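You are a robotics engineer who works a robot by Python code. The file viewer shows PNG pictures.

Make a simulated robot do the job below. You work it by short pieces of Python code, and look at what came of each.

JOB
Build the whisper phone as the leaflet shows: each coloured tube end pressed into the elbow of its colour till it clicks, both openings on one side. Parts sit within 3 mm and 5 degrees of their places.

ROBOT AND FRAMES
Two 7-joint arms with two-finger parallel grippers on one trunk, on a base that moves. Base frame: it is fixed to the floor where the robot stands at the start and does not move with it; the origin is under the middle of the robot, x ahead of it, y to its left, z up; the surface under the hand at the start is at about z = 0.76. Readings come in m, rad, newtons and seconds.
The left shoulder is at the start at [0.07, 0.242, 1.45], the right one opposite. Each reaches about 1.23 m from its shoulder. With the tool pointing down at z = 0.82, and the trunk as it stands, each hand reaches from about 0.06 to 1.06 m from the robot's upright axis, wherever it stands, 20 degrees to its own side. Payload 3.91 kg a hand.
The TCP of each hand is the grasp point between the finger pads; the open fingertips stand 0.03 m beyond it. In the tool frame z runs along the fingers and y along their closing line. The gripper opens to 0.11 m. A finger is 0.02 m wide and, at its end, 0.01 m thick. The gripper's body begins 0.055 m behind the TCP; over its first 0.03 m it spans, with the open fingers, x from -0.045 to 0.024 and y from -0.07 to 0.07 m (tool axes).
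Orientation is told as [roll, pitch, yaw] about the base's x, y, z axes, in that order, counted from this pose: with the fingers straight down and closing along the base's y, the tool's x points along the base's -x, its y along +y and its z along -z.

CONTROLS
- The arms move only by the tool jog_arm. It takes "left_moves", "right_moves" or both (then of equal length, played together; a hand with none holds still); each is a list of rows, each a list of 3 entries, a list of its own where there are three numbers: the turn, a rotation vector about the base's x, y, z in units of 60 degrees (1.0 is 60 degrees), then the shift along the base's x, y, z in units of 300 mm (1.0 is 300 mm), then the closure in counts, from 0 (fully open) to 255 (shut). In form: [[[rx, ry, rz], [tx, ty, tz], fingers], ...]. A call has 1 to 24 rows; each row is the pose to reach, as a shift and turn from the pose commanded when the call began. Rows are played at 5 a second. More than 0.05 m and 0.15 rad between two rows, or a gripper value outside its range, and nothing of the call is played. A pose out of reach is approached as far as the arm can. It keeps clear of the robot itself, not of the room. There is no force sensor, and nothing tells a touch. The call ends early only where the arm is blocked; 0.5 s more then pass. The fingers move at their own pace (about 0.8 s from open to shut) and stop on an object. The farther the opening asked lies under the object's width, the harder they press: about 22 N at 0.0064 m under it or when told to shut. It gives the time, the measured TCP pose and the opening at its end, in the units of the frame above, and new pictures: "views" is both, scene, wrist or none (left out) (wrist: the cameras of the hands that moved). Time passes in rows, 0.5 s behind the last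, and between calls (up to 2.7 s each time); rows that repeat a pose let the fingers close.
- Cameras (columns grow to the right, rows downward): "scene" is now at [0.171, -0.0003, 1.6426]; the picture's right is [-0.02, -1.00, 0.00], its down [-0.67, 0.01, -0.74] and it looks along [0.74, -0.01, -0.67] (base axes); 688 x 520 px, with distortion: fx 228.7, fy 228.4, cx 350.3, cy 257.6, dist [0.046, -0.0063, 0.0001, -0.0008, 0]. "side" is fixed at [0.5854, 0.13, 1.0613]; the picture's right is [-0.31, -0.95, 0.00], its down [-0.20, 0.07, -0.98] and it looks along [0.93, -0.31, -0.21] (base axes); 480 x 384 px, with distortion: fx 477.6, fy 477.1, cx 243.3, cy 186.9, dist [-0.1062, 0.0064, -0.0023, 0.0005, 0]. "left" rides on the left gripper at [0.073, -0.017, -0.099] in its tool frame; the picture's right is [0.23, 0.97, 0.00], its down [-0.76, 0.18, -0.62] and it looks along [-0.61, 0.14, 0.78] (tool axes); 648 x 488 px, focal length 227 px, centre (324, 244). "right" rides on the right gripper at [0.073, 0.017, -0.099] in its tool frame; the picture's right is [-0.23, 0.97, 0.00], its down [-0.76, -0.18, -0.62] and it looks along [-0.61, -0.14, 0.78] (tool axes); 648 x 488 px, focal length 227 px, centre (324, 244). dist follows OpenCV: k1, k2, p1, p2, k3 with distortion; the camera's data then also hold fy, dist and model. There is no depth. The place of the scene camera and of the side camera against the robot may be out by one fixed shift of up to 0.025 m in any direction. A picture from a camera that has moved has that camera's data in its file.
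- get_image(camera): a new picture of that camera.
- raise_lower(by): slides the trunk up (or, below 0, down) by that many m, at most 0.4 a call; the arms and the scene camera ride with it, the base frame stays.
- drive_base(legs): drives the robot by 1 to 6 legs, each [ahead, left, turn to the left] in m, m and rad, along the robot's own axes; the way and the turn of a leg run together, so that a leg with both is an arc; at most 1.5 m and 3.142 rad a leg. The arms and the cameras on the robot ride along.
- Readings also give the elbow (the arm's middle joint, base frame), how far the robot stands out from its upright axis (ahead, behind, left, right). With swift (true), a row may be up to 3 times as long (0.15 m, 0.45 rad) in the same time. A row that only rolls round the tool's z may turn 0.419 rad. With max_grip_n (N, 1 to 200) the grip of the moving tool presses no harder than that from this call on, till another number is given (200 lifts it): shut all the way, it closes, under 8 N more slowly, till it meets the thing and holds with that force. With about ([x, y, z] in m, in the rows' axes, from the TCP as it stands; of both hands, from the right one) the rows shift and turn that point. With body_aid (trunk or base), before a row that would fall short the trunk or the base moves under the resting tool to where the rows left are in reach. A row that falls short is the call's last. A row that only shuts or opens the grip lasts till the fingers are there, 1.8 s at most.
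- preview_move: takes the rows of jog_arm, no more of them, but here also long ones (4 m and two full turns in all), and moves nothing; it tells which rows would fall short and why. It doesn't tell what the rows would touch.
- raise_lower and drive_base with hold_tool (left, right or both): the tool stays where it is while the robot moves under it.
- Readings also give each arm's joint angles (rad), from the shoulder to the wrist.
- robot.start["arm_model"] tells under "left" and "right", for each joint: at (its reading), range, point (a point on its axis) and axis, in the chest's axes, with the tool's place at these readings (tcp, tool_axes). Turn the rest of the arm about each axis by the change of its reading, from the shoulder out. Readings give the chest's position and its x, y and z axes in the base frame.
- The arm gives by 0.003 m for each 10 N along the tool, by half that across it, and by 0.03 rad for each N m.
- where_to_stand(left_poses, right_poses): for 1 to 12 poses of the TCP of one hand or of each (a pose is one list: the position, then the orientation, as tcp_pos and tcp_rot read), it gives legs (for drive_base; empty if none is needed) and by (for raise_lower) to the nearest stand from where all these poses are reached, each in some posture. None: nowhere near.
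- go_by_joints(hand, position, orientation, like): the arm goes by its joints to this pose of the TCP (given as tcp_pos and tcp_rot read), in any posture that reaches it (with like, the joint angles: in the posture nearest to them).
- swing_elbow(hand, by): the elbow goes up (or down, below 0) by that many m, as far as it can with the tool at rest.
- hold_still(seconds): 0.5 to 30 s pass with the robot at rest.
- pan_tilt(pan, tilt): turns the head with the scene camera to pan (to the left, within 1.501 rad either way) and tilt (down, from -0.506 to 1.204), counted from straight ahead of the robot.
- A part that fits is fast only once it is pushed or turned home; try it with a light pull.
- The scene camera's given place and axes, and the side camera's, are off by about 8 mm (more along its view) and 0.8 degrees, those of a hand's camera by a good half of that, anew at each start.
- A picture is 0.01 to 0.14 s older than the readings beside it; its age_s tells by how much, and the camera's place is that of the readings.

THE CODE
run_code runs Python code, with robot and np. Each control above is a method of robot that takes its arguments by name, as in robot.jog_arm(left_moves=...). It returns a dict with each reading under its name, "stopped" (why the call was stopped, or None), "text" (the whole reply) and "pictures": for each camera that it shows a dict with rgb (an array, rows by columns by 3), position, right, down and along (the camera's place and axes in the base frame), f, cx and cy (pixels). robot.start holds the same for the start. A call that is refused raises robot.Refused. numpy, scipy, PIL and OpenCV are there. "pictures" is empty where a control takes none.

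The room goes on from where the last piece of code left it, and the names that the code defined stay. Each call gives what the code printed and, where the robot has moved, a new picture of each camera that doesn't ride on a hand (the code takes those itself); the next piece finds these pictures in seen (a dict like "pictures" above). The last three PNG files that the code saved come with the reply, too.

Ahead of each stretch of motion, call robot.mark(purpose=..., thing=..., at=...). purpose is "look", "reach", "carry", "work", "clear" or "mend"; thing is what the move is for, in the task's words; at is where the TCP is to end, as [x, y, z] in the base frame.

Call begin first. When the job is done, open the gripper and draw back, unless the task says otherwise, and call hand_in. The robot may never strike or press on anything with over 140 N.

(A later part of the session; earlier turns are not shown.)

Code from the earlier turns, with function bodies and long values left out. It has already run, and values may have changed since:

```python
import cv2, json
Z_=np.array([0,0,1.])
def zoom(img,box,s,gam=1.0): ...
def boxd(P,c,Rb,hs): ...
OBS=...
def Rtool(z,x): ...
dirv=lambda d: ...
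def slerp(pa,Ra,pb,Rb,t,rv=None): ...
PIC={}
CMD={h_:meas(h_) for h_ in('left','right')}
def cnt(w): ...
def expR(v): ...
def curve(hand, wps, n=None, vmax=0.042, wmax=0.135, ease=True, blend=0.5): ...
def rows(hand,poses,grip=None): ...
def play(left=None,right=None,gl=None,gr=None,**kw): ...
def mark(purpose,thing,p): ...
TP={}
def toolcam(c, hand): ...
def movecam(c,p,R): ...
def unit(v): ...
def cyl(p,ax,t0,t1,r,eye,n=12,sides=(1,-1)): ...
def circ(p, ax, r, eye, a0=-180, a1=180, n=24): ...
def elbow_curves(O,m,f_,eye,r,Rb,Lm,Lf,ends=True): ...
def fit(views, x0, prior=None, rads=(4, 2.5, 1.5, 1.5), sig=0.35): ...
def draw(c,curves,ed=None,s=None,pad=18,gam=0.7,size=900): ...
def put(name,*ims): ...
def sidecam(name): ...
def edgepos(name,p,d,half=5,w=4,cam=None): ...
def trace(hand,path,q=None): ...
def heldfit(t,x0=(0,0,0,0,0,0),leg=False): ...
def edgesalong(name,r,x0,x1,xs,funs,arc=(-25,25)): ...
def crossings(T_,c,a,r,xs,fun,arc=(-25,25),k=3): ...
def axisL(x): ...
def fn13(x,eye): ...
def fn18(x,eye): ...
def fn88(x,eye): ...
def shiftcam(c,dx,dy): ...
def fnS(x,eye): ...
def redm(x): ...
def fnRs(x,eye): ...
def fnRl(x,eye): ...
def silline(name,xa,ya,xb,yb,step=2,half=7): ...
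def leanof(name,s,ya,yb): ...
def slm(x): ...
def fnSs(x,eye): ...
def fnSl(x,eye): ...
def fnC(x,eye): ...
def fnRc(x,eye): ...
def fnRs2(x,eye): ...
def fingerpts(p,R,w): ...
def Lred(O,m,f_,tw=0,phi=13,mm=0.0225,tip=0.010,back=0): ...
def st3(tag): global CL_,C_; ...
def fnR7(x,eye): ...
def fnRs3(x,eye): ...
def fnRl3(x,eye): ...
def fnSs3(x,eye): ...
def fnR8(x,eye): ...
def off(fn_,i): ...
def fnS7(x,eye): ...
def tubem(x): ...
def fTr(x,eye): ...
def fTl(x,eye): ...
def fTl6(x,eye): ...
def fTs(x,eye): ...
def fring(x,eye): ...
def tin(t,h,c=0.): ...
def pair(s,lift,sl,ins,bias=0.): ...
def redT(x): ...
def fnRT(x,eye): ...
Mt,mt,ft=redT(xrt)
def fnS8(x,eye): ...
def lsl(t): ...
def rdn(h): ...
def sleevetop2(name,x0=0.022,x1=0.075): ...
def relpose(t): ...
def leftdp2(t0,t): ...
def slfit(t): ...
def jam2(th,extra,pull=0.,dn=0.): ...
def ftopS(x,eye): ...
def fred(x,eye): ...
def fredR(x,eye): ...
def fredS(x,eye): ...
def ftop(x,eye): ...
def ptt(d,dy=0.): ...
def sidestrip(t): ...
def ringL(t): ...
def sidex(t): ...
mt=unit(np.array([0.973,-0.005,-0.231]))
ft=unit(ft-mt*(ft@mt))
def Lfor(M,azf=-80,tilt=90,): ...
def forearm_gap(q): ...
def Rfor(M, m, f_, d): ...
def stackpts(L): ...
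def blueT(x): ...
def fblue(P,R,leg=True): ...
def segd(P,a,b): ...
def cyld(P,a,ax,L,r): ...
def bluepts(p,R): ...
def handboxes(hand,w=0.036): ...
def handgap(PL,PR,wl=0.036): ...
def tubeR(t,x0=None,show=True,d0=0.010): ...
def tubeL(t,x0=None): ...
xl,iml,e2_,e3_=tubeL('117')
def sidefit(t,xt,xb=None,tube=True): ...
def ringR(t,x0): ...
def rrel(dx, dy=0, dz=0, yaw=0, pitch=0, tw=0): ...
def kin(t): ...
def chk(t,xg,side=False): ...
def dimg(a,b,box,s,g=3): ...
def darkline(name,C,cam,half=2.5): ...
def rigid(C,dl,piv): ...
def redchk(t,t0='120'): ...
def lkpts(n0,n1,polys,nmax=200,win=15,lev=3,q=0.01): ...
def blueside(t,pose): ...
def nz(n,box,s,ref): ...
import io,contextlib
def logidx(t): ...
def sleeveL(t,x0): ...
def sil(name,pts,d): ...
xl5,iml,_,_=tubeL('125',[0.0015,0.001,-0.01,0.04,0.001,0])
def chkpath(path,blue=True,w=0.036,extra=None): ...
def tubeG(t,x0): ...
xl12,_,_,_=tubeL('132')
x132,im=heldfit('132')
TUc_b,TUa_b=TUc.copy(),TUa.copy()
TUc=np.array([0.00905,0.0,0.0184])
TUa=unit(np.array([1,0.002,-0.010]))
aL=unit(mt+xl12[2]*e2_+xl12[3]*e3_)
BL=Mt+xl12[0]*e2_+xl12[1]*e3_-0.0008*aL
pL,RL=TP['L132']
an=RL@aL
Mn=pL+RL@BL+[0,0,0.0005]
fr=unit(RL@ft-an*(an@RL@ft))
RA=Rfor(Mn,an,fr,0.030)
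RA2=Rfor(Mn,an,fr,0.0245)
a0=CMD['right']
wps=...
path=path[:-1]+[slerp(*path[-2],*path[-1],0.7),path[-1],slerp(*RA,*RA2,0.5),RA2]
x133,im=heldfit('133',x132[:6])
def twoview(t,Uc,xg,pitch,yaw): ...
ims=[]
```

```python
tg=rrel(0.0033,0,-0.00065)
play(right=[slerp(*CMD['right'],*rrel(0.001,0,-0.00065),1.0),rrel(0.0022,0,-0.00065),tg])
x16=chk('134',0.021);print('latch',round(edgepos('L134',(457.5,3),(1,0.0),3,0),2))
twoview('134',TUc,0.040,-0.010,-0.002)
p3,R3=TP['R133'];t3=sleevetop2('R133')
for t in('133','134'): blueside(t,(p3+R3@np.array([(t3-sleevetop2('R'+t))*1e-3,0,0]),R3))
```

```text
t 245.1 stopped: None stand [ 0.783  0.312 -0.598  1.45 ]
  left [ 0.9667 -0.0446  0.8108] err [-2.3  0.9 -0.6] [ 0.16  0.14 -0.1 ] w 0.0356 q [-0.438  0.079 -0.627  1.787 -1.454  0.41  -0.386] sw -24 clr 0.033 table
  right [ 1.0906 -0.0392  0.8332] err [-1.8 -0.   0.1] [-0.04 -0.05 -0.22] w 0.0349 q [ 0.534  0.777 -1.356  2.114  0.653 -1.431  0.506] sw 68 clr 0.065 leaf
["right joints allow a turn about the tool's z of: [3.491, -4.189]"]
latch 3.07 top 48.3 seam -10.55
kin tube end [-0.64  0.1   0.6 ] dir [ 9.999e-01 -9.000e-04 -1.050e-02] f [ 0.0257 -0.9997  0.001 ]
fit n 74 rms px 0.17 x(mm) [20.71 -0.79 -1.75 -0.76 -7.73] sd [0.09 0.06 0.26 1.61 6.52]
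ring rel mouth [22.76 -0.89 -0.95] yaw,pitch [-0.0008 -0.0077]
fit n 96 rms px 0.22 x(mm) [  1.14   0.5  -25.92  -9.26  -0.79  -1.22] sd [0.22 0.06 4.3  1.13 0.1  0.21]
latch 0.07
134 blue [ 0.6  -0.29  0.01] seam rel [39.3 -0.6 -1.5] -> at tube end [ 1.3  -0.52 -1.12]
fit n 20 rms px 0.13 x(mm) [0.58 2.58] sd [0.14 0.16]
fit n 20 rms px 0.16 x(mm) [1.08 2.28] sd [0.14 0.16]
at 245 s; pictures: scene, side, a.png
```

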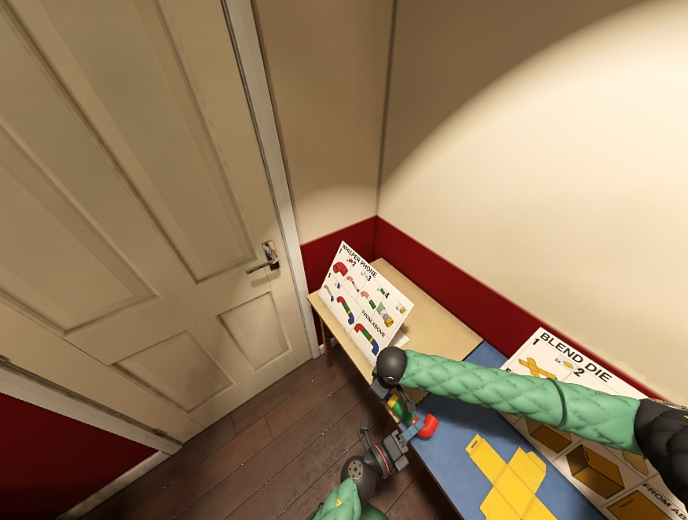

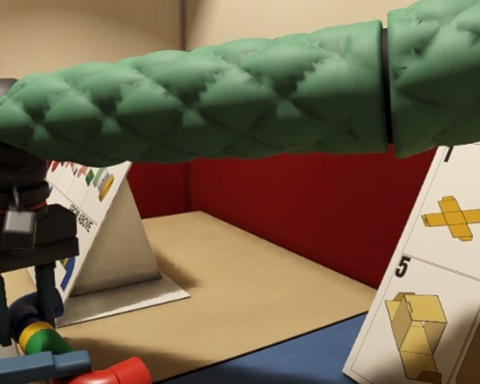

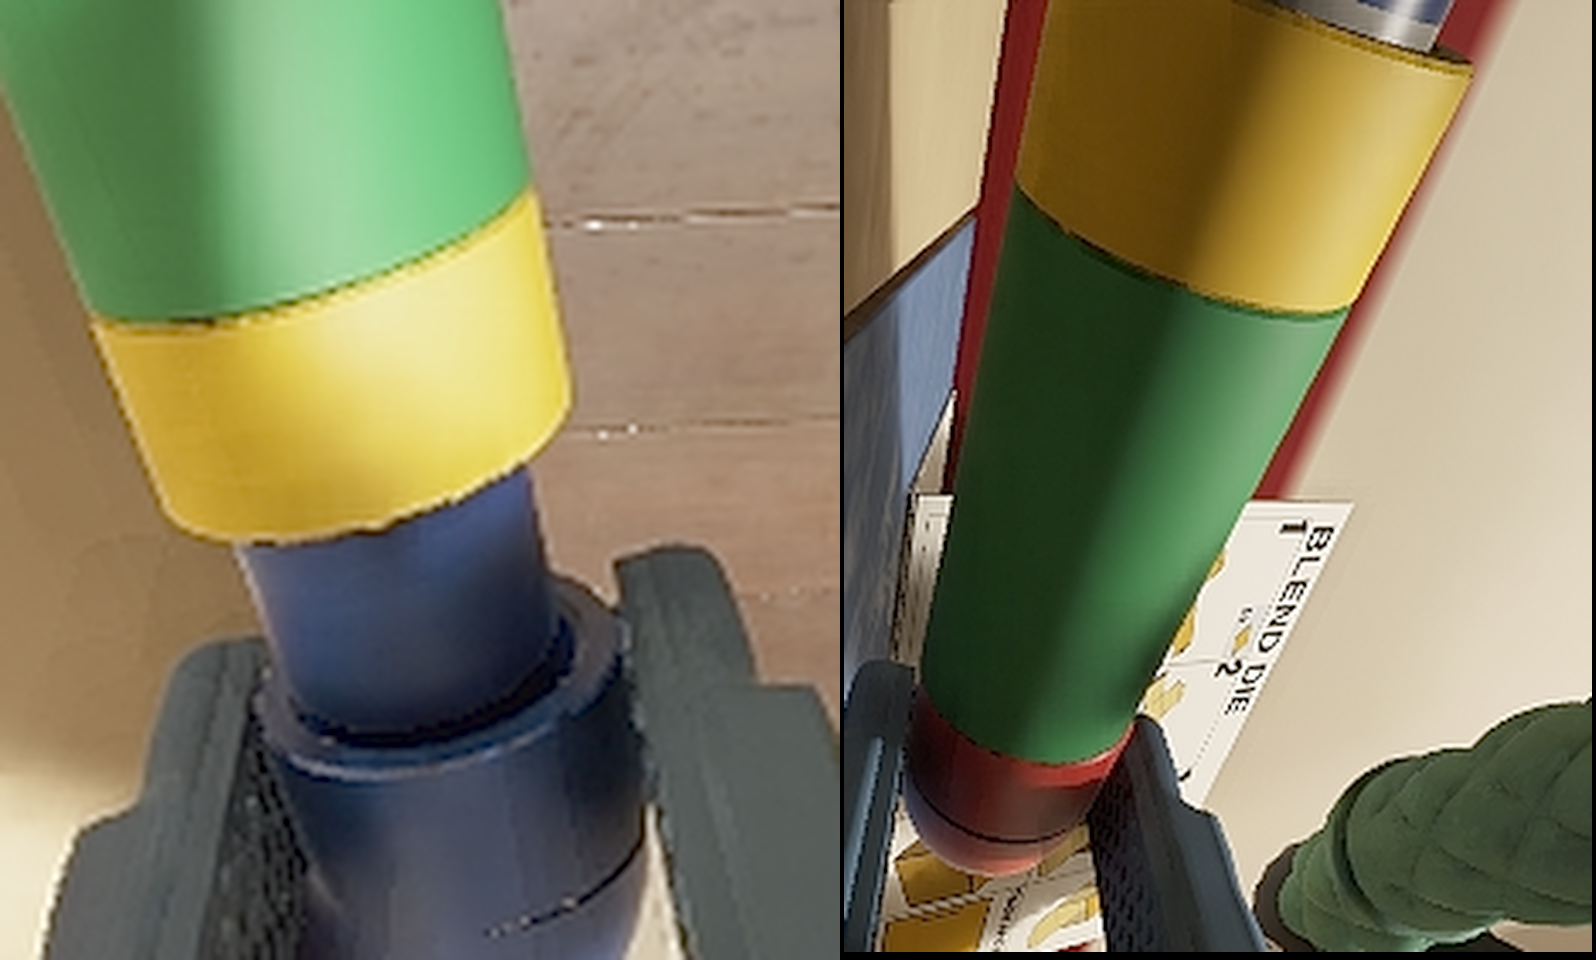

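```python
tg=rrel(0.0005,-0.00065,-0.0001)
play(right=[tg,tg])
def chk2(t,xg):
    x_=chk(t,xg);print('latch',round(edgepos('L'+t,(457.5,3),(1,0.0),3,0),2));redchk(t,'133')
    twoview(t,TUc,xg+0.0187,-0.010,-0.002);blueside(t,(p3+R3@np.array([(t3-sleevetop2('R'+t))*1e-3,0,0]),R3))
chk2('135',0.0202)
```

```text
t 245.7 stopped: None stand [ 0.783  0.312 -0.598  1.45 ]
  left [ 0.9667 -0.0446  0.8108] err [-2.3  0.9 -0.6] [ 0.16  0.14 -0.1 ] w 0.0356 q [-0.438  0.079 -0.627  1.787 -1.454  0.41  -0.386] sw -24 clr 0.033 table
  right [ 1.0907 -0.0389  0.8333] err [-1.2  1.   0.1] [-0.04 -0.05 -0.22] w 0.0349 q [ 0.534  0.778 -1.354  2.114  0.653 -1.431  0.506] sw 68 clr 0.064 leaf
["right joints allow a turn about the tool's z of: [3.491, -4.189]"]
latch 3.07 top 47.5 seam -10.55
kin tube end [-0.16 -0.02  1.33] dir [ 0.9999 -0.001  -0.0106] f [ 2.560e-02 -9.997e-01  8.000e-04]
fit n 75 rms px 0.2 x(mm) [19.53 -0.24 -1.92 -3.55  4.53] sd [0.1  0.06 0.26 1.6  6.4 ]
ring rel mouth [21.58 -0.34 -1.12] yaw,pitch [-0.0036  0.0045]
fit n 96 rms px 0.21 x(mm) [  1.13   0.5  -25.76  -9.34  -0.8   -1.14] sd [0.22 0.06 4.3  1.13 0.1  0.21]
latch 0.07
red seam 0.002 [ 0.02  0.03 -0.01  0.01  0.   -0.01  0.    0.    0.    0.01 -0.01 -0.02] bend -0.02
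135 blue [ 0.71 -0.17  0.01] seam rel [38.2  -0.28 -1.2 ] -> at tube end [ 0.2  -0.21 -0.82]
fit n 20 rms px 0.11 x(mm) [0.57 2.08] sd [0.13 0.16]
at 246 s; pictures: scene, side, a.png
```

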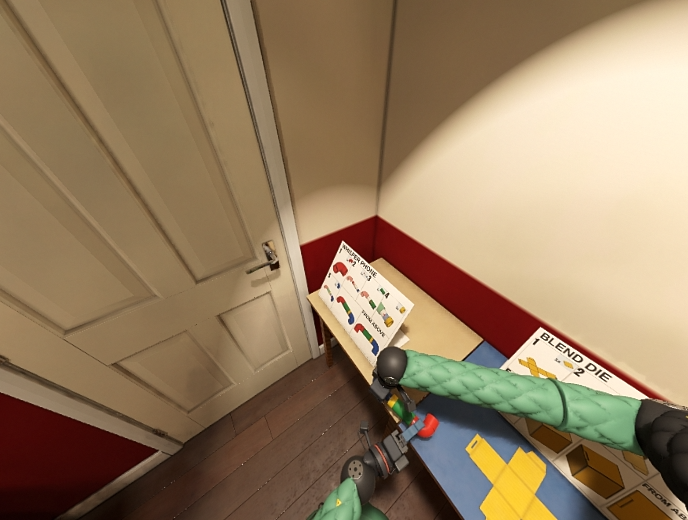

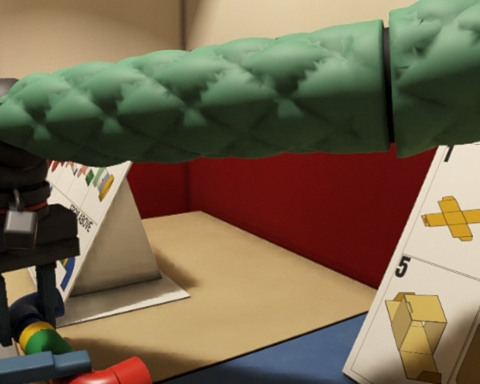

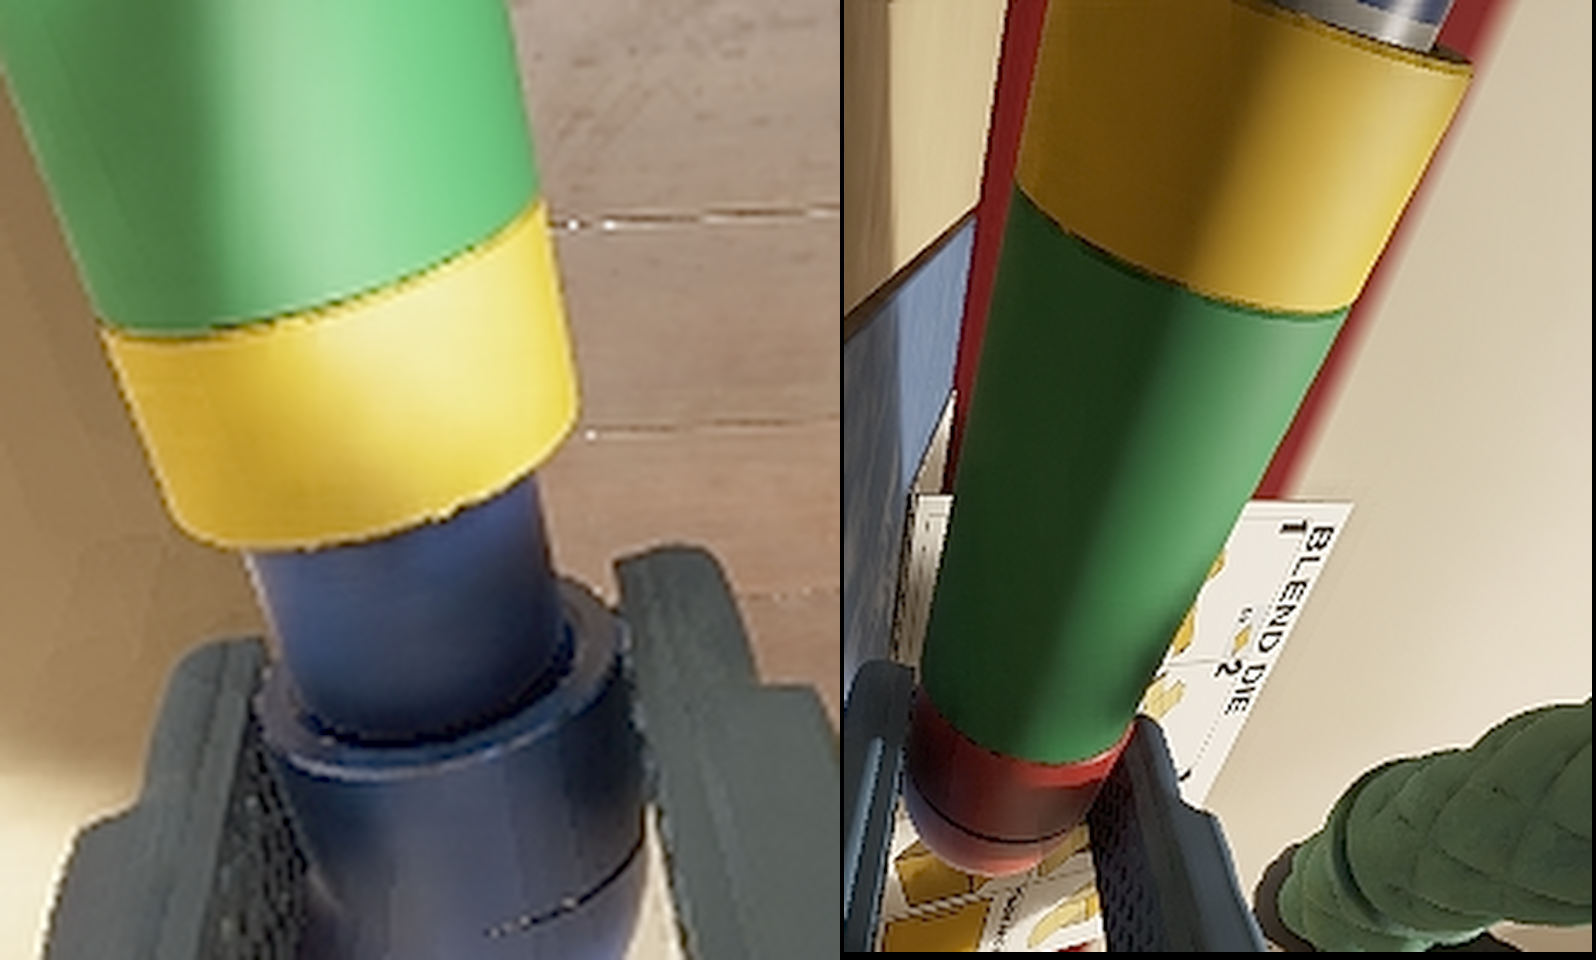

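```python
mark('work','blue elbow onto the blue tube end',rrel(0.0045)[0])
play(right=[rrel(s,-0.00015,-0.00005) for s in(0.001,0.0022,0.0034,0.0045)])
chk2('136',0.0156)
```

```text
t 246.7 stopped: None stand [ 0.783  0.312 -0.598  1.45 ]
  left [ 0.9667 -0.0445  0.8107] err [-2.3  1.  -0.7] [0.22 0.25 0.07] w 0.0356 q [-0.438  0.079 -0.627  1.787 -1.454  0.41  -0.386] sw -24 clr 0.033 table
  right [ 1.0873 -0.0412  0.8321] err [-0.3 -0.3 -0.9] [-0.04 -0.05 -0.22] w 0.0349 q [ 0.529  0.785 -1.356  2.119  0.649 -1.428  0.506] sw 68 clr 0.067 leaf
["right joints allow a turn about the tool's z of: [3.491, -4.189]"]
latch 3.08 top 43.1 seam -10.55
kin tube end [-4.52  0.97  0.41] dir [ 0.9999 -0.003  -0.0116] f [ 0.0237 -0.9997  0.0014]
fit n 79 rms px 0.19 x(mm) [15.66 -0.02 -1.79 -1.85 -7.69] sd [0.09 0.06 0.26 1.47 6.01]
ring rel mouth [17.71 -0.12 -0.99] yaw,pitch [-0.0018 -0.0077]
fit n 96 rms px 0.22 x(mm) [  1.25   0.59 -29.13  -8.32  -0.72  -1.5 ] sd [0.22 0.06 4.3  1.11 0.1  0.22]
latch 0.08
red seam -0.001 [-0.05  0.01 -0.03  0.01 -0.01  0.01 -0.   -0.01  0.    0.   -0.   -0.  ] bend -0.03
136 blue [ 0.77 -0.12  0.  ] seam rel [33.94 -0.11 -1.11] -> at tube end [-4.06 -0.03 -0.73]
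fit n 20 rms px 0.13 x(mm) [0.5 2.3] sd [0.13 0.16]
at 247 s; pictures: scene, side, a.png
```

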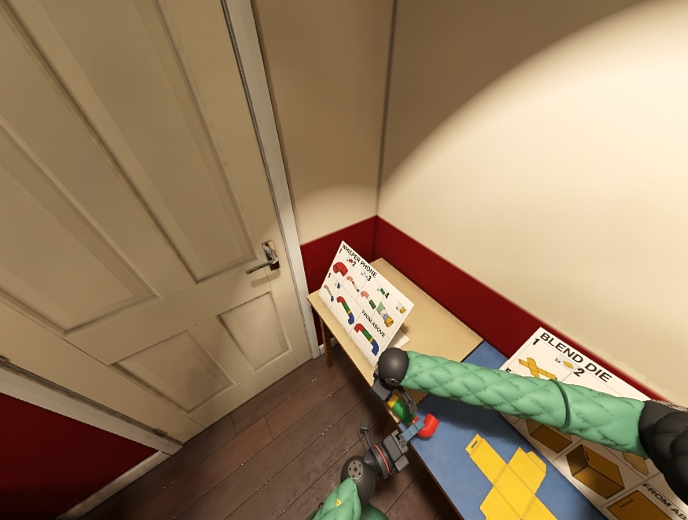

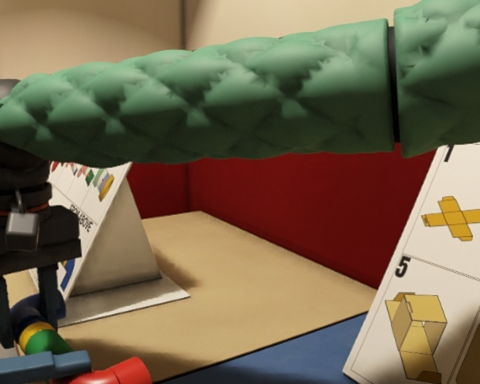

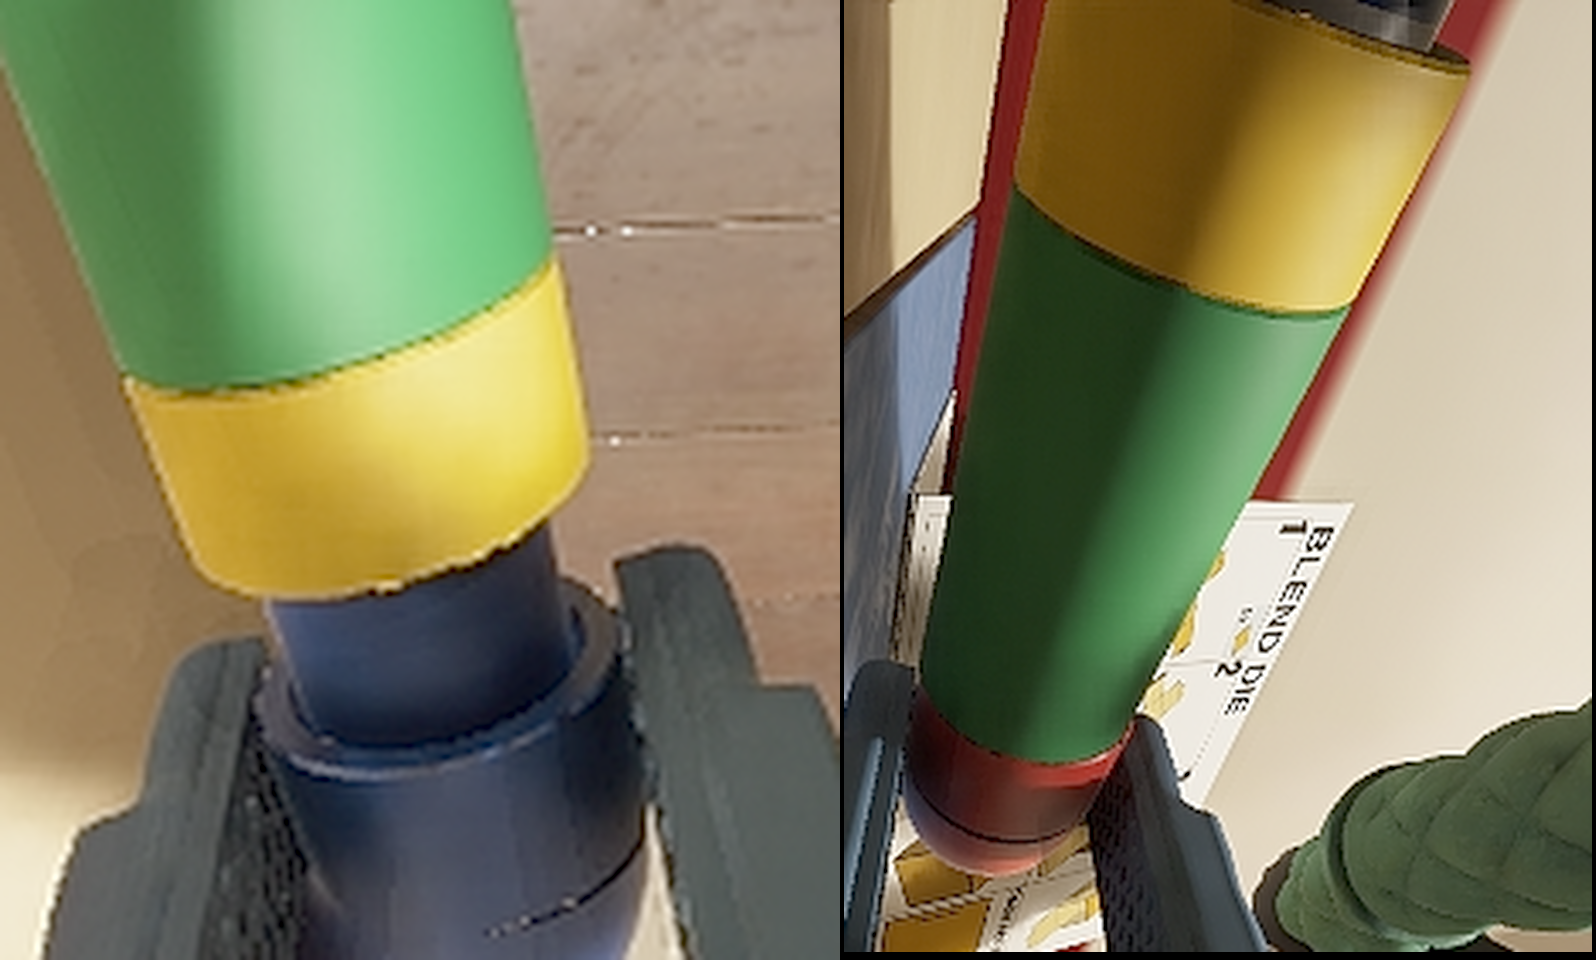

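```python
mark('work','blue elbow onto the blue tube end',rrel(0.012)[0])
play(right=[rrel(s,-0.002*s,-0.011*s) for s in(0.0012,0.0028,0.0045,0.006)])
chk2('137',0.0096)
```

```text
t 247.8 stopped: None stand [ 0.783  0.312 -0.597  1.45 ]
  left [ 0.9679 -0.0462  0.8126] err [-1.  -0.7  1.2] [-0.09 -0.19  0.06] w 0.0356 q [-0.438  0.077 -0.625  1.787 -1.45   0.414 -0.396] sw -24 clr 0.032 table
  right [ 1.0812 -0.0421  0.8325] err [-0.5  0.  -0.3] [-0.04 -0.05 -0.22] w 0.0349 q [ 0.525  0.794 -1.356  2.124  0.646 -1.422  0.506] sw 69 clr 0.069 leaf
["right joints allow a turn about the tool's z of: [3.665, -4.189]"]
latch -3.16 top 36.65 seam -10.55
kin tube end [-11.46  -0.91  -1.76] dir [ 1.     -0.0029 -0.0056] f [ 0.0236 -0.9997 -0.0047]
fit n 82 rms px 0.23 x(mm) [  9.22  -0.    -1.45  -5.11 -18.88] sd [0.09 0.06 0.27 1.38 6.02]
ring rel mouth [11.27 -0.1  -0.65] yaw,pitch [-0.0051 -0.0189]
fit n 93 rms px 0.25 x(mm) [  1.42   0.93 -33.33   7.21  -0.53  -1.12] sd [0.23 0.06 4.45 1.11 0.1  0.22]
latch 0.9
red seam 0.011 [ 0.13  0.09 -0.01  0.03  0.01  0.01  0.02 -0.    0.   -0.   -0.   -0.05] bend 0.07
137 blue [ 0.65 -0.28  0.  ] seam rel [27.53 -0.   -1.23] -> at tube end [-10.47   0.07  -0.85]
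fit n 20 rms px 0.18 x(mm) [0.51 1.9 ] sd [0.14 0.16]
at 248 s; pictures: scene, side, a.png
```

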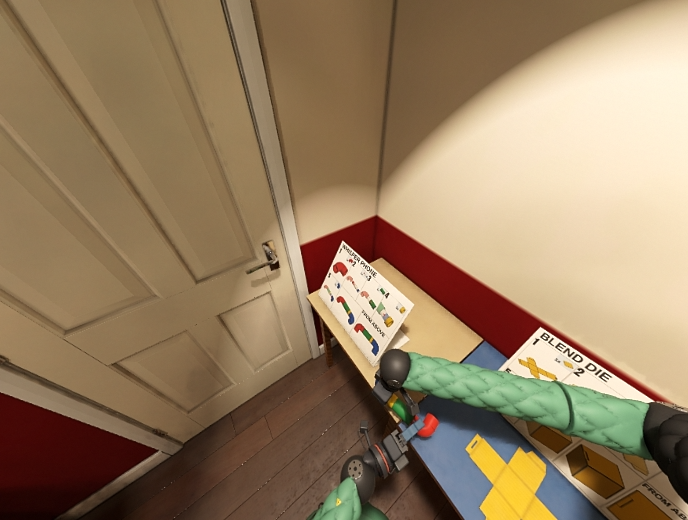

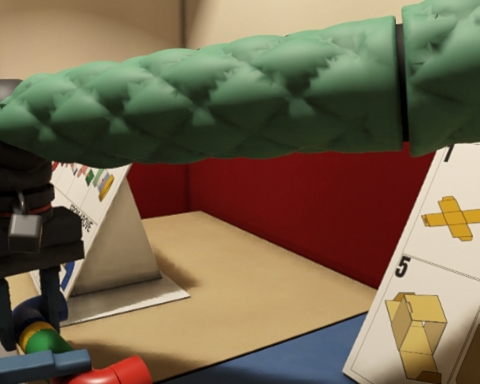

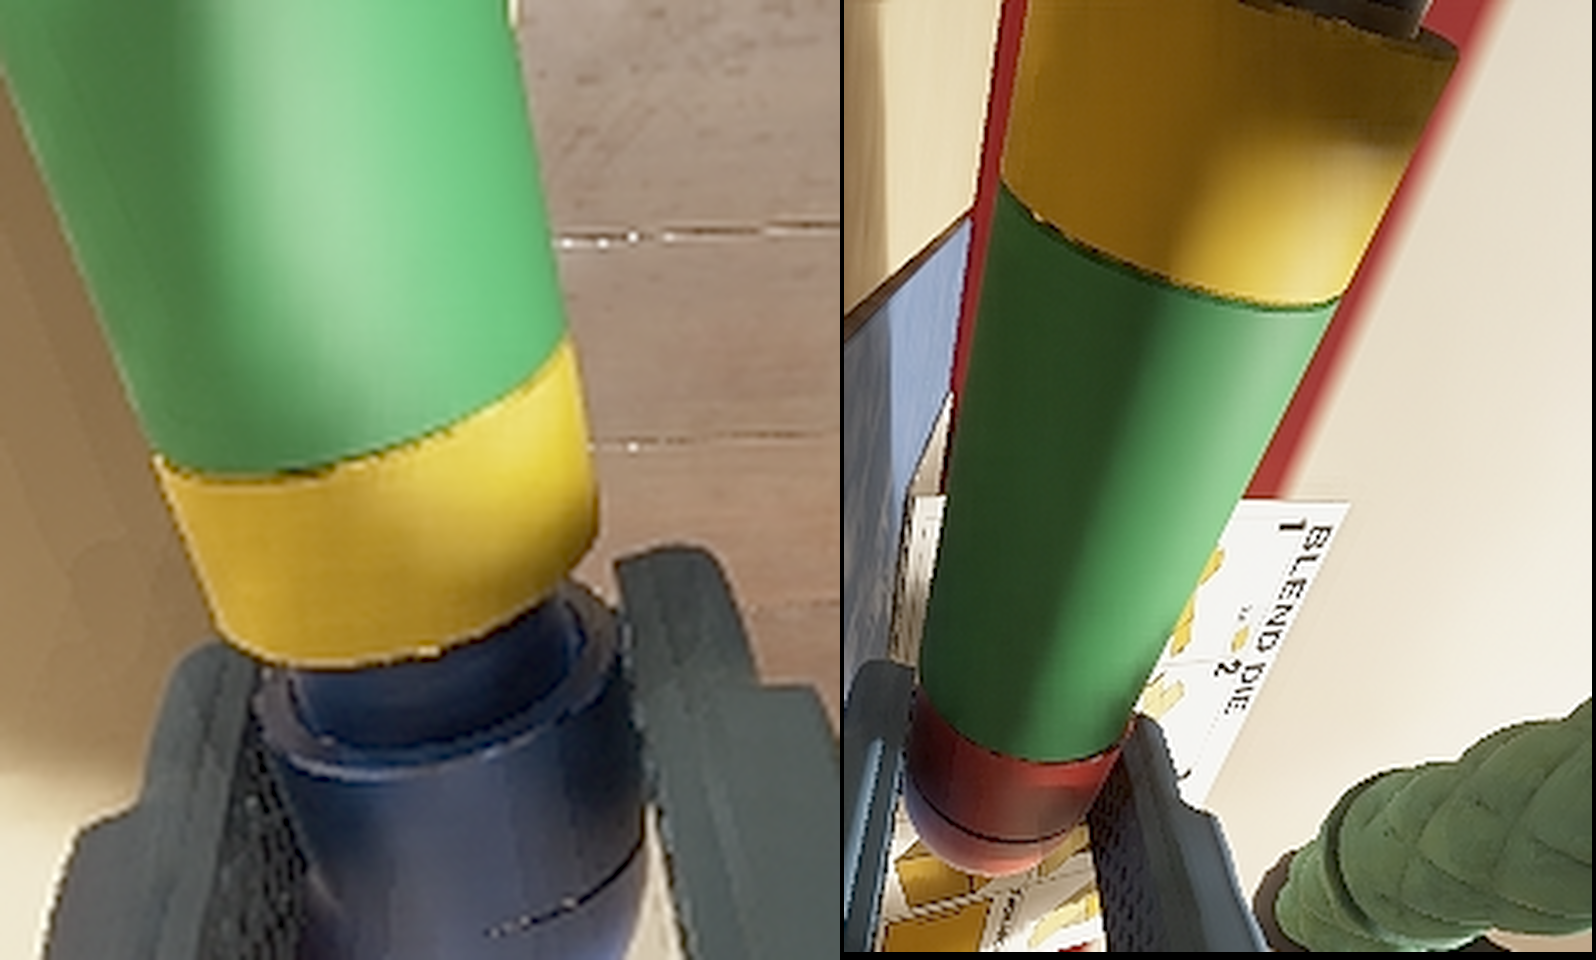

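```python
polyL=[[(5,5),(290,5),(285,120),(250,190),(120,260),(5,330)],[(395,150),(430,150),(420,180),(385,200)]]
def leftbg(t0,t1):
    a,b=lkpts('L'+t0,'L'+t1,polyL,300,15,2);d=b-a
    near=(a[:,0]>90)&(a[:,0]<290);far=a[:,0]>380;fl=(a[:,0]<90)
    return len(a),np.round(np.median(d[near],0),2),np.round(np.median(d[far],0),2),np.round(np.median(d[fl],0),2)
def fingerside(t0,t1):
    A=PIC['D'+t0]['f32'].mean(2).astype(np.float32);B=PIC['D'+t1]['f32'].mean(2).astype(np.float32);o=[]
    for p in([87,351],[140,358],[113,373]):
        q,s,e=cv2.calcOpticalFlowPyrLK(np.uint8(A),np.uint8(B),np.float32([[p]]),None,winSize=(13,13),maxLevel=0);o.append(np.round(q[0,0]-p,2))
    return o
for t0,t1 in(('117','118'),('118','119'),('119','120'),('120','121'),('121','122'),('122','123'),('123','124'),('124','125'),('132','133'),('133','134'),('134','135'),('135','136'),('136','137')):
    print(t0,t1,leftbg(t0,t1),fingerside(t0,t1))
put('a.png',*dimg('D136','D137',(0,270,160,384),4))
put('b.png',*dimg('L136','L137',(0,0,500,300),1.3))
```

```text
117 118 (31, array([-0.13, -0.1 ], dtype=float32), array([-0.09, -0.1 ], dtype=float32), array([ 0.03, -0.08], dtype=float32)) [array([-0.19, -0.17]), array([-0.19, -0.11]), array([-0.24, -0.01])]
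118 119 (32, array([-0.8 ,  0.18], dtype=float32), array([-1.06,  1.27], dtype=float32), array([-2.44,  0.16], dtype=float32)) [array([-0.58, -0.17]), array([-0.48, -0.2 ]), array([-0.41, -0.17])]
119 120 (36, array([-0.88, -0.57], dtype=float32), array([-0.06,  0.19], dtype=float32), array([-0.02, -0.58], dtype=float32)) [array([-0.22, -0.68]), array([-0.14, -0.52]), array([-0.25, -0.64])]
120 121 (27, array([ 0.78, -0.21], dtype=float32), array([ 0.09, -0.69], dtype=float32), array([0.6 , 1.15], dtype=float32)) [array([-0.25,  0.75]), array([0.19, 1.35]), array([-0.24,  1.04])]
numpy/_core/fromnumeric.py:3860: RuntimeWarning: Mean of empty slice.
  return _methods._mean(a, axis=axis, dtype=dtype,
numpy/_core/_methods.py:136: RuntimeWarning: invalid value encountered in divide
  ret = um.true_divide(
121 122 (24, array([-0.74,  0.09], dtype=float32), array([ 0.11, -0.08], dtype=float32), array([nan, nan], dtype=float32)) [array([0.17, 0.08]), array([2.51, 3.63]), array([-0.03,  0.01])]
122 123 (40, array([0.03, 0.17], dtype=float32), array([-0.  ,  0.08], dtype=float32), array([-0.06,  0.21], dtype=float32)) [array([-0.35, -0.83]), array([-0.9 , -1.27]), array([0.06, 0.04])]
123 124 (41, array([-0.01, -0.12], dtype=float32), array([ 0.03, -0.05], dtype=float32), array([ 0.11, -0.17], dtype=float32)) [array([0.16, 0.27]), array([0.26, 0.34]), array([ 0.01, -0.09])]
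124 125 (14, array([-0.37,  0.19], dtype=float32), array([-0.07,  0.08], dtype=float32), array([nan, nan], dtype=float32)) [array([-0.34, -0.7 ]), array([-19.72,  -8.13]), array([0.08, 0.18])]
132 133 (21, array([-0.01,  0.26], dtype=float32), array([ 0.02, -0.09], dtype=float32), array([10.78,  1.98], dtype=float32)) [array([ 34.11, -11.3 ]), array([-94.61, -62.02]), array([-0.31, -0.4 ])]
133 134 (41, array([0.01, 0.01], dtype=float32), array([-0.03,  0.09], dtype=float32), array([ 0.02, -0.  ], dtype=float32)) [array([0.02, 0.  ]), array([0.42, 0.45]), array([ 0.  , -0.01])]
134 135 (44, array([ 0.01, -0.04], dtype=float32), array([ 0.03, -0.01], dtype=float32), array([ 0.  , -0.06], dtype=float32)) [array([0.01, 0.  ]), array([-0.04, -0.02]), array([ 0.03, -0.  ])]
135 136 (36, array([ 0.31, -0.22], dtype=float32), array([-0.11,  0.12], dtype=float32), array([-0.3 , -0.31], dtype=float32)) [array([-0.04,  0.1 ]), array([0.56, 0.89]), array([-0.03,  0.09])]
136 137 (23, array([0.74, 1.73], dtype=float32), array([-0.41, -0.42], dtype=float32), array([1.96, 4.91], dtype=float32)) [array([ 0.25, -0.92]), array([2.13, 1.32]), array([ 0.09, -1.35])]
at 248 s; pictures: a.png, b.png
```

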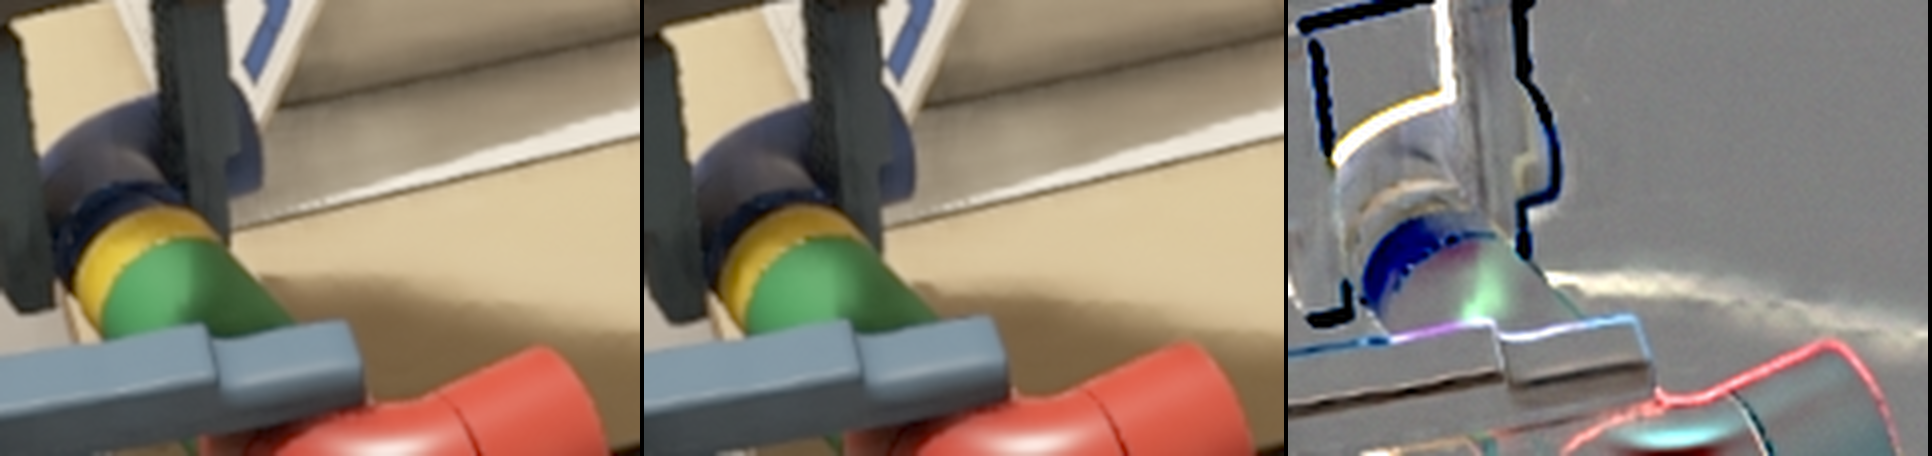

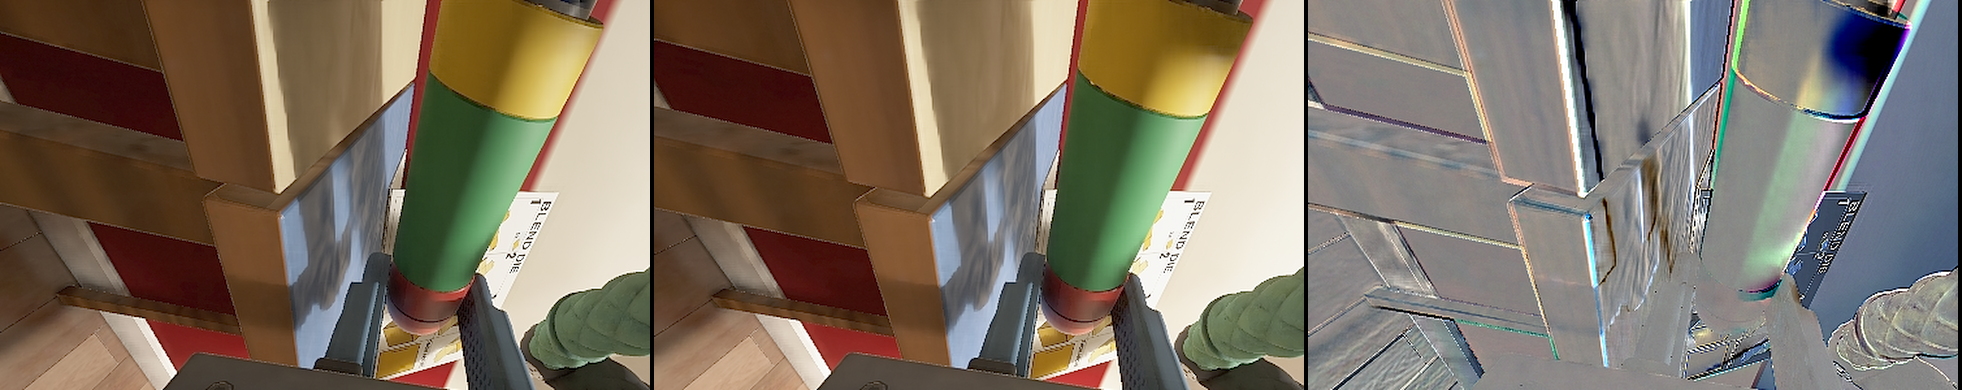

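```python
O_f=np.array([1.076,-0.090,0.778]);mF=dirv(-90);fF=dirv(180)
RF=Rtool([0,0,-1],-mF)
Eend=O_f+0.142*mF
PB2=Eend+0.017*mF+0.0106*mF+[0,0,0.0184]
PT2=Eend-0.008*mF+[0,0,0.018]
print(PB2,PT2)
def stoppose(O,m,f_,beta=22,tilt=12,roll=0,back=0.0,up=0.003):
    nh=-m*np.cos(np.radians(beta))-f_*np.sin(np.radians(beta));n3=nh*np.cos(np.radians(tilt))+Z_*np.sin(np.radians(tilt))
    c=O+0.022*(m+f_)+0.022*nh+0.018*n3
    R=Rtool(-n3,np.cross(nh,Z_));R=R@expR(np.array([0,0,np.radians(roll)]))
    return c+(0.030+back)*n3+up*R[:,1],R,c
for beta,tilt,roll in((22,12,0),(22,12,-15),(22,12,15),(22,15,-30),(22,15,30)):
    p,R,c=stoppose(O_f,mF,fF,beta,tilt,roll)
    P=np.r_[fingerpts(p,R,0)]
    G=np.concatenate([p+np.stack(np.meshgrid(*[np.linspace(a,b,10) for a,b in zip(lo,hi)]),-1).reshape(-1,3)@R.T for k,(lo,hi) in handboxes('left',0).items() if k!='fing'])
    print(beta,tilt,roll,np.round(p,3),np.round(R[:,0],2),'finger zmin',round(P[P[:,1]<-0.026][:,2].min(),4),'body-table',round(boxd(G,*OBS['table']).min()*1e3),'leaf',round(boxd(G,*OBS['leaf']).min()*1e3))
    trace('left',curve('left',[(CMD['left'][0]+[0,0.06,0],CMD['left'][1]),(p,R)]))
print(OBS['table'])
for P_ in(PB2,PT2): trace('right',curve('right',[(P_+[0,0,0.05],RF),(P_,RF)]))
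```

```text
[ 1.076  -0.2596  0.7964] [ 1.076 -0.224  0.796]
22 12 0 [ 1.08  -0.049  0.791] [ 0.93 -0.37  0.  ] finger zmin 0.7699 body-table 21 leaf 63
[(-23, 48, 'ta'), (-19, 71, 'ta'), (-4, 69, 'ta'), (7, 53, 'ta'), (13, 38, 'ta'), (16, 30, 'ta')] [-0.11  0.29 -0.72  1.73 -1.61  0.62  0.09]
22 12 -15 [ 1.08  -0.049  0.791] [ 0.92 -0.31 -0.25] finger zmin 0.7679 body-table 24 leaf 64
[(-23, 49, 'ta'), (-18, 71, 'ta'), (-3, 70, 'ta'), (8, 55, 'ta'), (14, 38, 'ta'), (17, 26, 'ta')] [-0.1   0.3  -0.73  1.72 -1.61  0.61  0.35]
22 12 15 [ 1.079 -0.048  0.791] [ 0.88 -0.41  0.25] finger zmin 0.7679 body-table 22 leaf 64
[(-23, 50, 'ta'), (-18, 71, 'ta'), (-5, 68, 'ta'), (5, 51, 'ta'), (12, 35, 'ta'), (15, 27, 'ta')] [-0.12  0.28 -0.71  1.73 -1.62  0.63 -0.18]
22 15 -30 [ 1.081 -0.05   0.793] [ 0.85 -0.2  -0.48] finger zmin 0.7699 body-table 27 leaf 68
[(-23, 51, 'ta'), (-18, 74, 'ta'), (-5, 76, 'ta'), (5, 65, 'ta'), (10, 53, 'ta'), (14, 37, 'ta'), (16, 28, 'ta')] [-0.11  0.29 -0.72  1.75 -1.73  0.63  0.72]
22 15 30 [ 1.078 -0.049  0.793] [ 0.75 -0.44  0.48] finger zmin 0.7699 body-table 16 leaf 61
[(-23, 49, 'ta'), (-20, 73, 'ta'), (-11, 76, 'ta'), (-3, 66, 'ta'), (4, 54, 'ta'), (9, 41, 'ta'), (14, 30, 'ta'), (16, 24, 'ta')] [-0.11  0.29 -0.72  1.75 -1.74  0.63 -0.32]
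(array([ 1.01 , -0.267,  0.382]), array([[1., 0., 0.],
       [0., 1., 0.],
       [0., 0., 1.]]), array([0.62 , 0.242, 0.382]))
[(69, 64, 'le'), (69, 61, 'le'), (70, 60, 'le'), (70, 61, 'le'), (70, 60, 'le'), (71, 54, 'le'), (71, 42, 'le'), (71, 31, 'le'), (71, 24, 'le'), (71, 22, 'le'), (71, 24, 'le'), (71, 31, 'le'), (71, 42, 'le'), (71, 54, 'le'), (71, 58, 'le'), (71, 62, 'le')] [ 0.3   0.87 -0.89  1.86  0.78 -1.39  1.76]
[(69, 65, 'le'), (69, 63, 'le'), (69, 62, 'le'), (69, 63, 'le'), (69, 65, 'le'), (69, 60, 'le'), (69, 50, 'le'), (69, 39, 'le'), (69, 29, 'le'), (69, 23, 'le'), (69, 20, 'le'), (69, 21, 'le'), (69, 26, 'le'), (68, 38, 'le'), (68, 51, 'le'), (68, 52, 'le')] [ 0.27  0.84 -0.89  1.9   0.74 -1.42  1.81]
at 248 s; pictures: none, as the robot has not moved
```

```python
pL,RL=TP['L137'];Mn=pL+RL@BL;an=unit(RL@aL+[0,0,-0.02])
a0=CMD['right'];w0=rrel(-0.018,0,0)
pre=[slerp(*a0,*w0,s) for s in(0.15,0.45,0.8)]
RZ=lambda az:Rtool([0,0,-1],dirv(az))
CMDs=CMD['right'];CMD['right']=pre[-1]
wps=[(w0[0]+[0.004,0,0.004],w0[1]),(w0[0]+[0.004,-0.001,0.040],w0[1]),(np.array([1.078,-0.10,0.866]),RZ(176)),(np.array([1.056,-0.17,0.858]),RZ(140)),(PB2+[-0.004,0.006,0.036],RZ(95)),(PB2+[0,0,0.018],RF),(PB2,RF)]
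path=curve('right',wps,vmax=0.032,wmax=0.14,blend=0.3);CMD['right']=CMDs
path=pre+path[:-1]+[slerp(*path[-2],*path[-1],0.7),path[-1]]
chkpath(path);trace('right',path);print(len(path))
print(robot.preview_move(right_moves=rows('right',path[:24]))['text'])
```

```text
[ 1.084 -0.042  0.833] tube 3 ('wrist-body', 32) {'leaf': 31, 'strut': 172} zmin 0.796 
[ 1.09  -0.04   0.833] tube 3 ('cam-fing', 33) {'leaf': 27, 'strut': 168} zmin 0.796 
[ 1.096 -0.039  0.834] tube 4 ('cam-fing', 33) {'leaf': 23, 'strut': 163} zmin 0.797 
[ 1.102 -0.039  0.845] tube 8 ('cam-fing', 35) {'leaf': 23, 'strut': 156} zmin 0.808 
[ 1.099 -0.049  0.867] tube 7 ('cam-fing', 45) {'leaf': 27, 'strut': 152} zmin 0.831 
[ 1.088 -0.077  0.869] tube 12 ('cam-fing', 69) {'leaf': 31, 'strut': 155} zmin 0.832 
[ 1.078 -0.101  0.866] tube 15 ('body-body', 83) {'leaf': 45, 'strut': 164} zmin 0.829 
[ 1.072 -0.118  0.864] tube 26 ('body-cam', 86) {'leaf': 56, 'strut': 172} zmin 0.827 
[ 1.067 -0.134  0.862] tube 39 ('body-cam', 88) {'leaf': 60, 'strut': 172} zmin 0.826 
[ 1.063 -0.149  0.86 ] tube 53 ('body-cam', 91) {'leaf': 52, 'strut': 163} zmin 0.824 
[ 1.059 -0.164  0.859] tube 69 ('fing-cam', 92) {'leaf': 40, 'strut': 156} zmin 0.822 
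[ 1.058 -0.178  0.855] tube 85 ('fing-cam', 93) {'leaf': 33, 'strut': 147} zmin 0.819 
[ 1.06  -0.193  0.851] tube 102 ('fing-cam', 95) {'leaf': 30, 'strut': 140} zmin 0.815 
[ 1.063 -0.207  0.847] tube 113 ('fing-cam', 98) {'leaf': 41, 'strut': 137} zmin 0.81 
[ 1.066 -0.222  0.842] tube 117 ('fing-cam', 105) {'leaf': 50, 'strut': 137} zmin 0.806 
[ 1.069 -0.236  0.838] tube 124 ('fing-cam', 116) {'leaf': 47, 'strut': 141} zmin 0.801 
[ 1.072 -0.25   0.83 ] tube 129 ('fing-cam', 127) {'leaf': 56, 'strut': 144} zmin 0.794 
[ 1.076 -0.259  0.81 ] tube 125 ('fing-cam', 134) {'leaf': 49, 'strut': 138} zmin 0.774 
[ 1.076 -0.259  0.801] tube 120 ('fing-cam', 132) {'leaf': 51, 'strut': 137} zmin 0.764 
[ 1.076 -0.26   0.796] tube 118 ('fing-cam', 132) {'leaf': 51, 'strut': 137} zmin 0.76 
[(69, 65, 'le'), (68, 62, 'le'), (68, 58, 'le'), (68, 59, 'le'), (68, 63, 'le'), (70, 57, 'le'), (72, 58, 'le'), (72, 65, 'le'), (73, 64, 'le'), (74, 59, 'le'), (74, 52, 'le'), (74, 45, 'le'), (74, 39, 'le'), (74, 37, 'le'), (74, 41, 'le'), (73, 50, 'le'), (73, 58, 'le'), (72, 59, 'le'), (72, 61, 'le'), (72, 62, 'le')] [ 0.32  0.88 -0.91  1.86  0.79 -1.38  1.77]
20
every row is in reach
at 248 s; pictures: scene, side
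```

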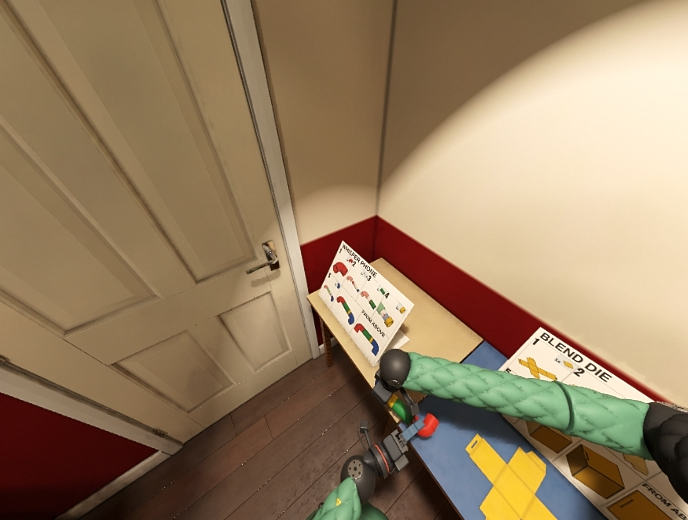

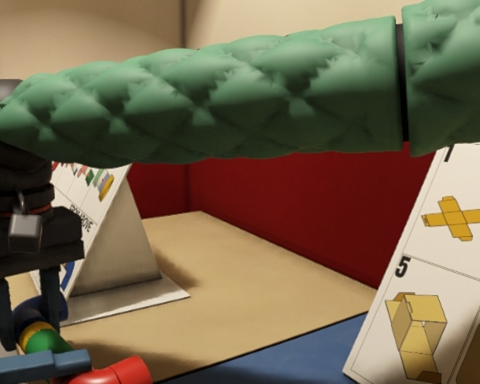

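```python
pre=[slerp(*a0,*w0,s) for s in(0.15,0.42,0.72,1.0)]
CMD['right']=pre[-1]
wps=[(w0[0]+[0.003,-0.001,0.040],w0[1]),(np.array([1.078,-0.10,0.866]),RZ(176)),(np.array([1.056,-0.17,0.858]),RZ(140)),(PB2+[-0.004,0.006,0.036],RZ(95)),(PB2+[0,0,0.018],RF),(PB2,RF)]
path=curve('right',wps,vmax=0.032,wmax=0.14,blend=0.3);CMD['right']=CMDs
path=pre+path[:-1]+[slerp(*path[-2],*path[-1],0.7),path[-1]];print(len(path))
mark('mend','blue elbow',PB2)
play(right=path+[path[-1]],gr=[255]*len(path)+[cnt(0.046)])
st3('138')
xl13,iml,_,_=tubeL('138',xl5);redchk('138','133')
pL,RL=TP['L138'];a5=unit(mt+xl13[2]*e2_+xl13[3]*e3_);B5=Mt+xl13[0]*e2_+xl13[1]*e3_
print('sleeve axis end (left cam)',np.round(pL+RL@(B5+0.1*a5),4),np.round(RL@a5,3),np.round(pL,4),np.round(TP['L125'][0],4))
put('a.png',zoom(PIC['R138']['rgb'],(0,0,648,488),1.7,0.7),iml)
```

```text
21
t 252.5 stopped: None stand [ 0.782  0.311 -0.598  1.45 ]
  left [ 0.9676 -0.0467  0.8121] err [-1.3 -1.1  0.7] [-0.09 -0.19  0.06] w 0.0356 q [-0.438  0.079 -0.625  1.789 -1.45   0.414 -0.393] sw -23 clr 0.031 table
  right [ 1.075  -0.259   0.7958] err [-1.   0.6 -0.6] [0.17 0.   0.15] w 0.0458 q [ 0.323  0.887 -0.918  1.876  0.792 -1.377  1.782] sw 73 clr 0.063 leaf
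["right joints allow a turn about the tool's z of: [2.269, -5.061]"]
fit n 96 rms px 0.21 x(mm) [  1.37   1.17 -36.8   44.56   1.16   0.44] sd [0.22 0.05 4.34 0.98 0.1  0.2 ]
red seam 0.014 [ 0.14  0.   -0.04  0.03  0.02  0.01  0.02  0.    0.    0.01  0.01 -0.01] bend -1.36
sleeve axis end (left cam) [ 1.0844 -0.0415  0.8093] [ 0.978  0.21  -0.008] [ 0.9673 -0.0466  0.8116] [ 0.9667 -0.0452  0.8102]
at 253 s; pictures: scene, side, a.png
```

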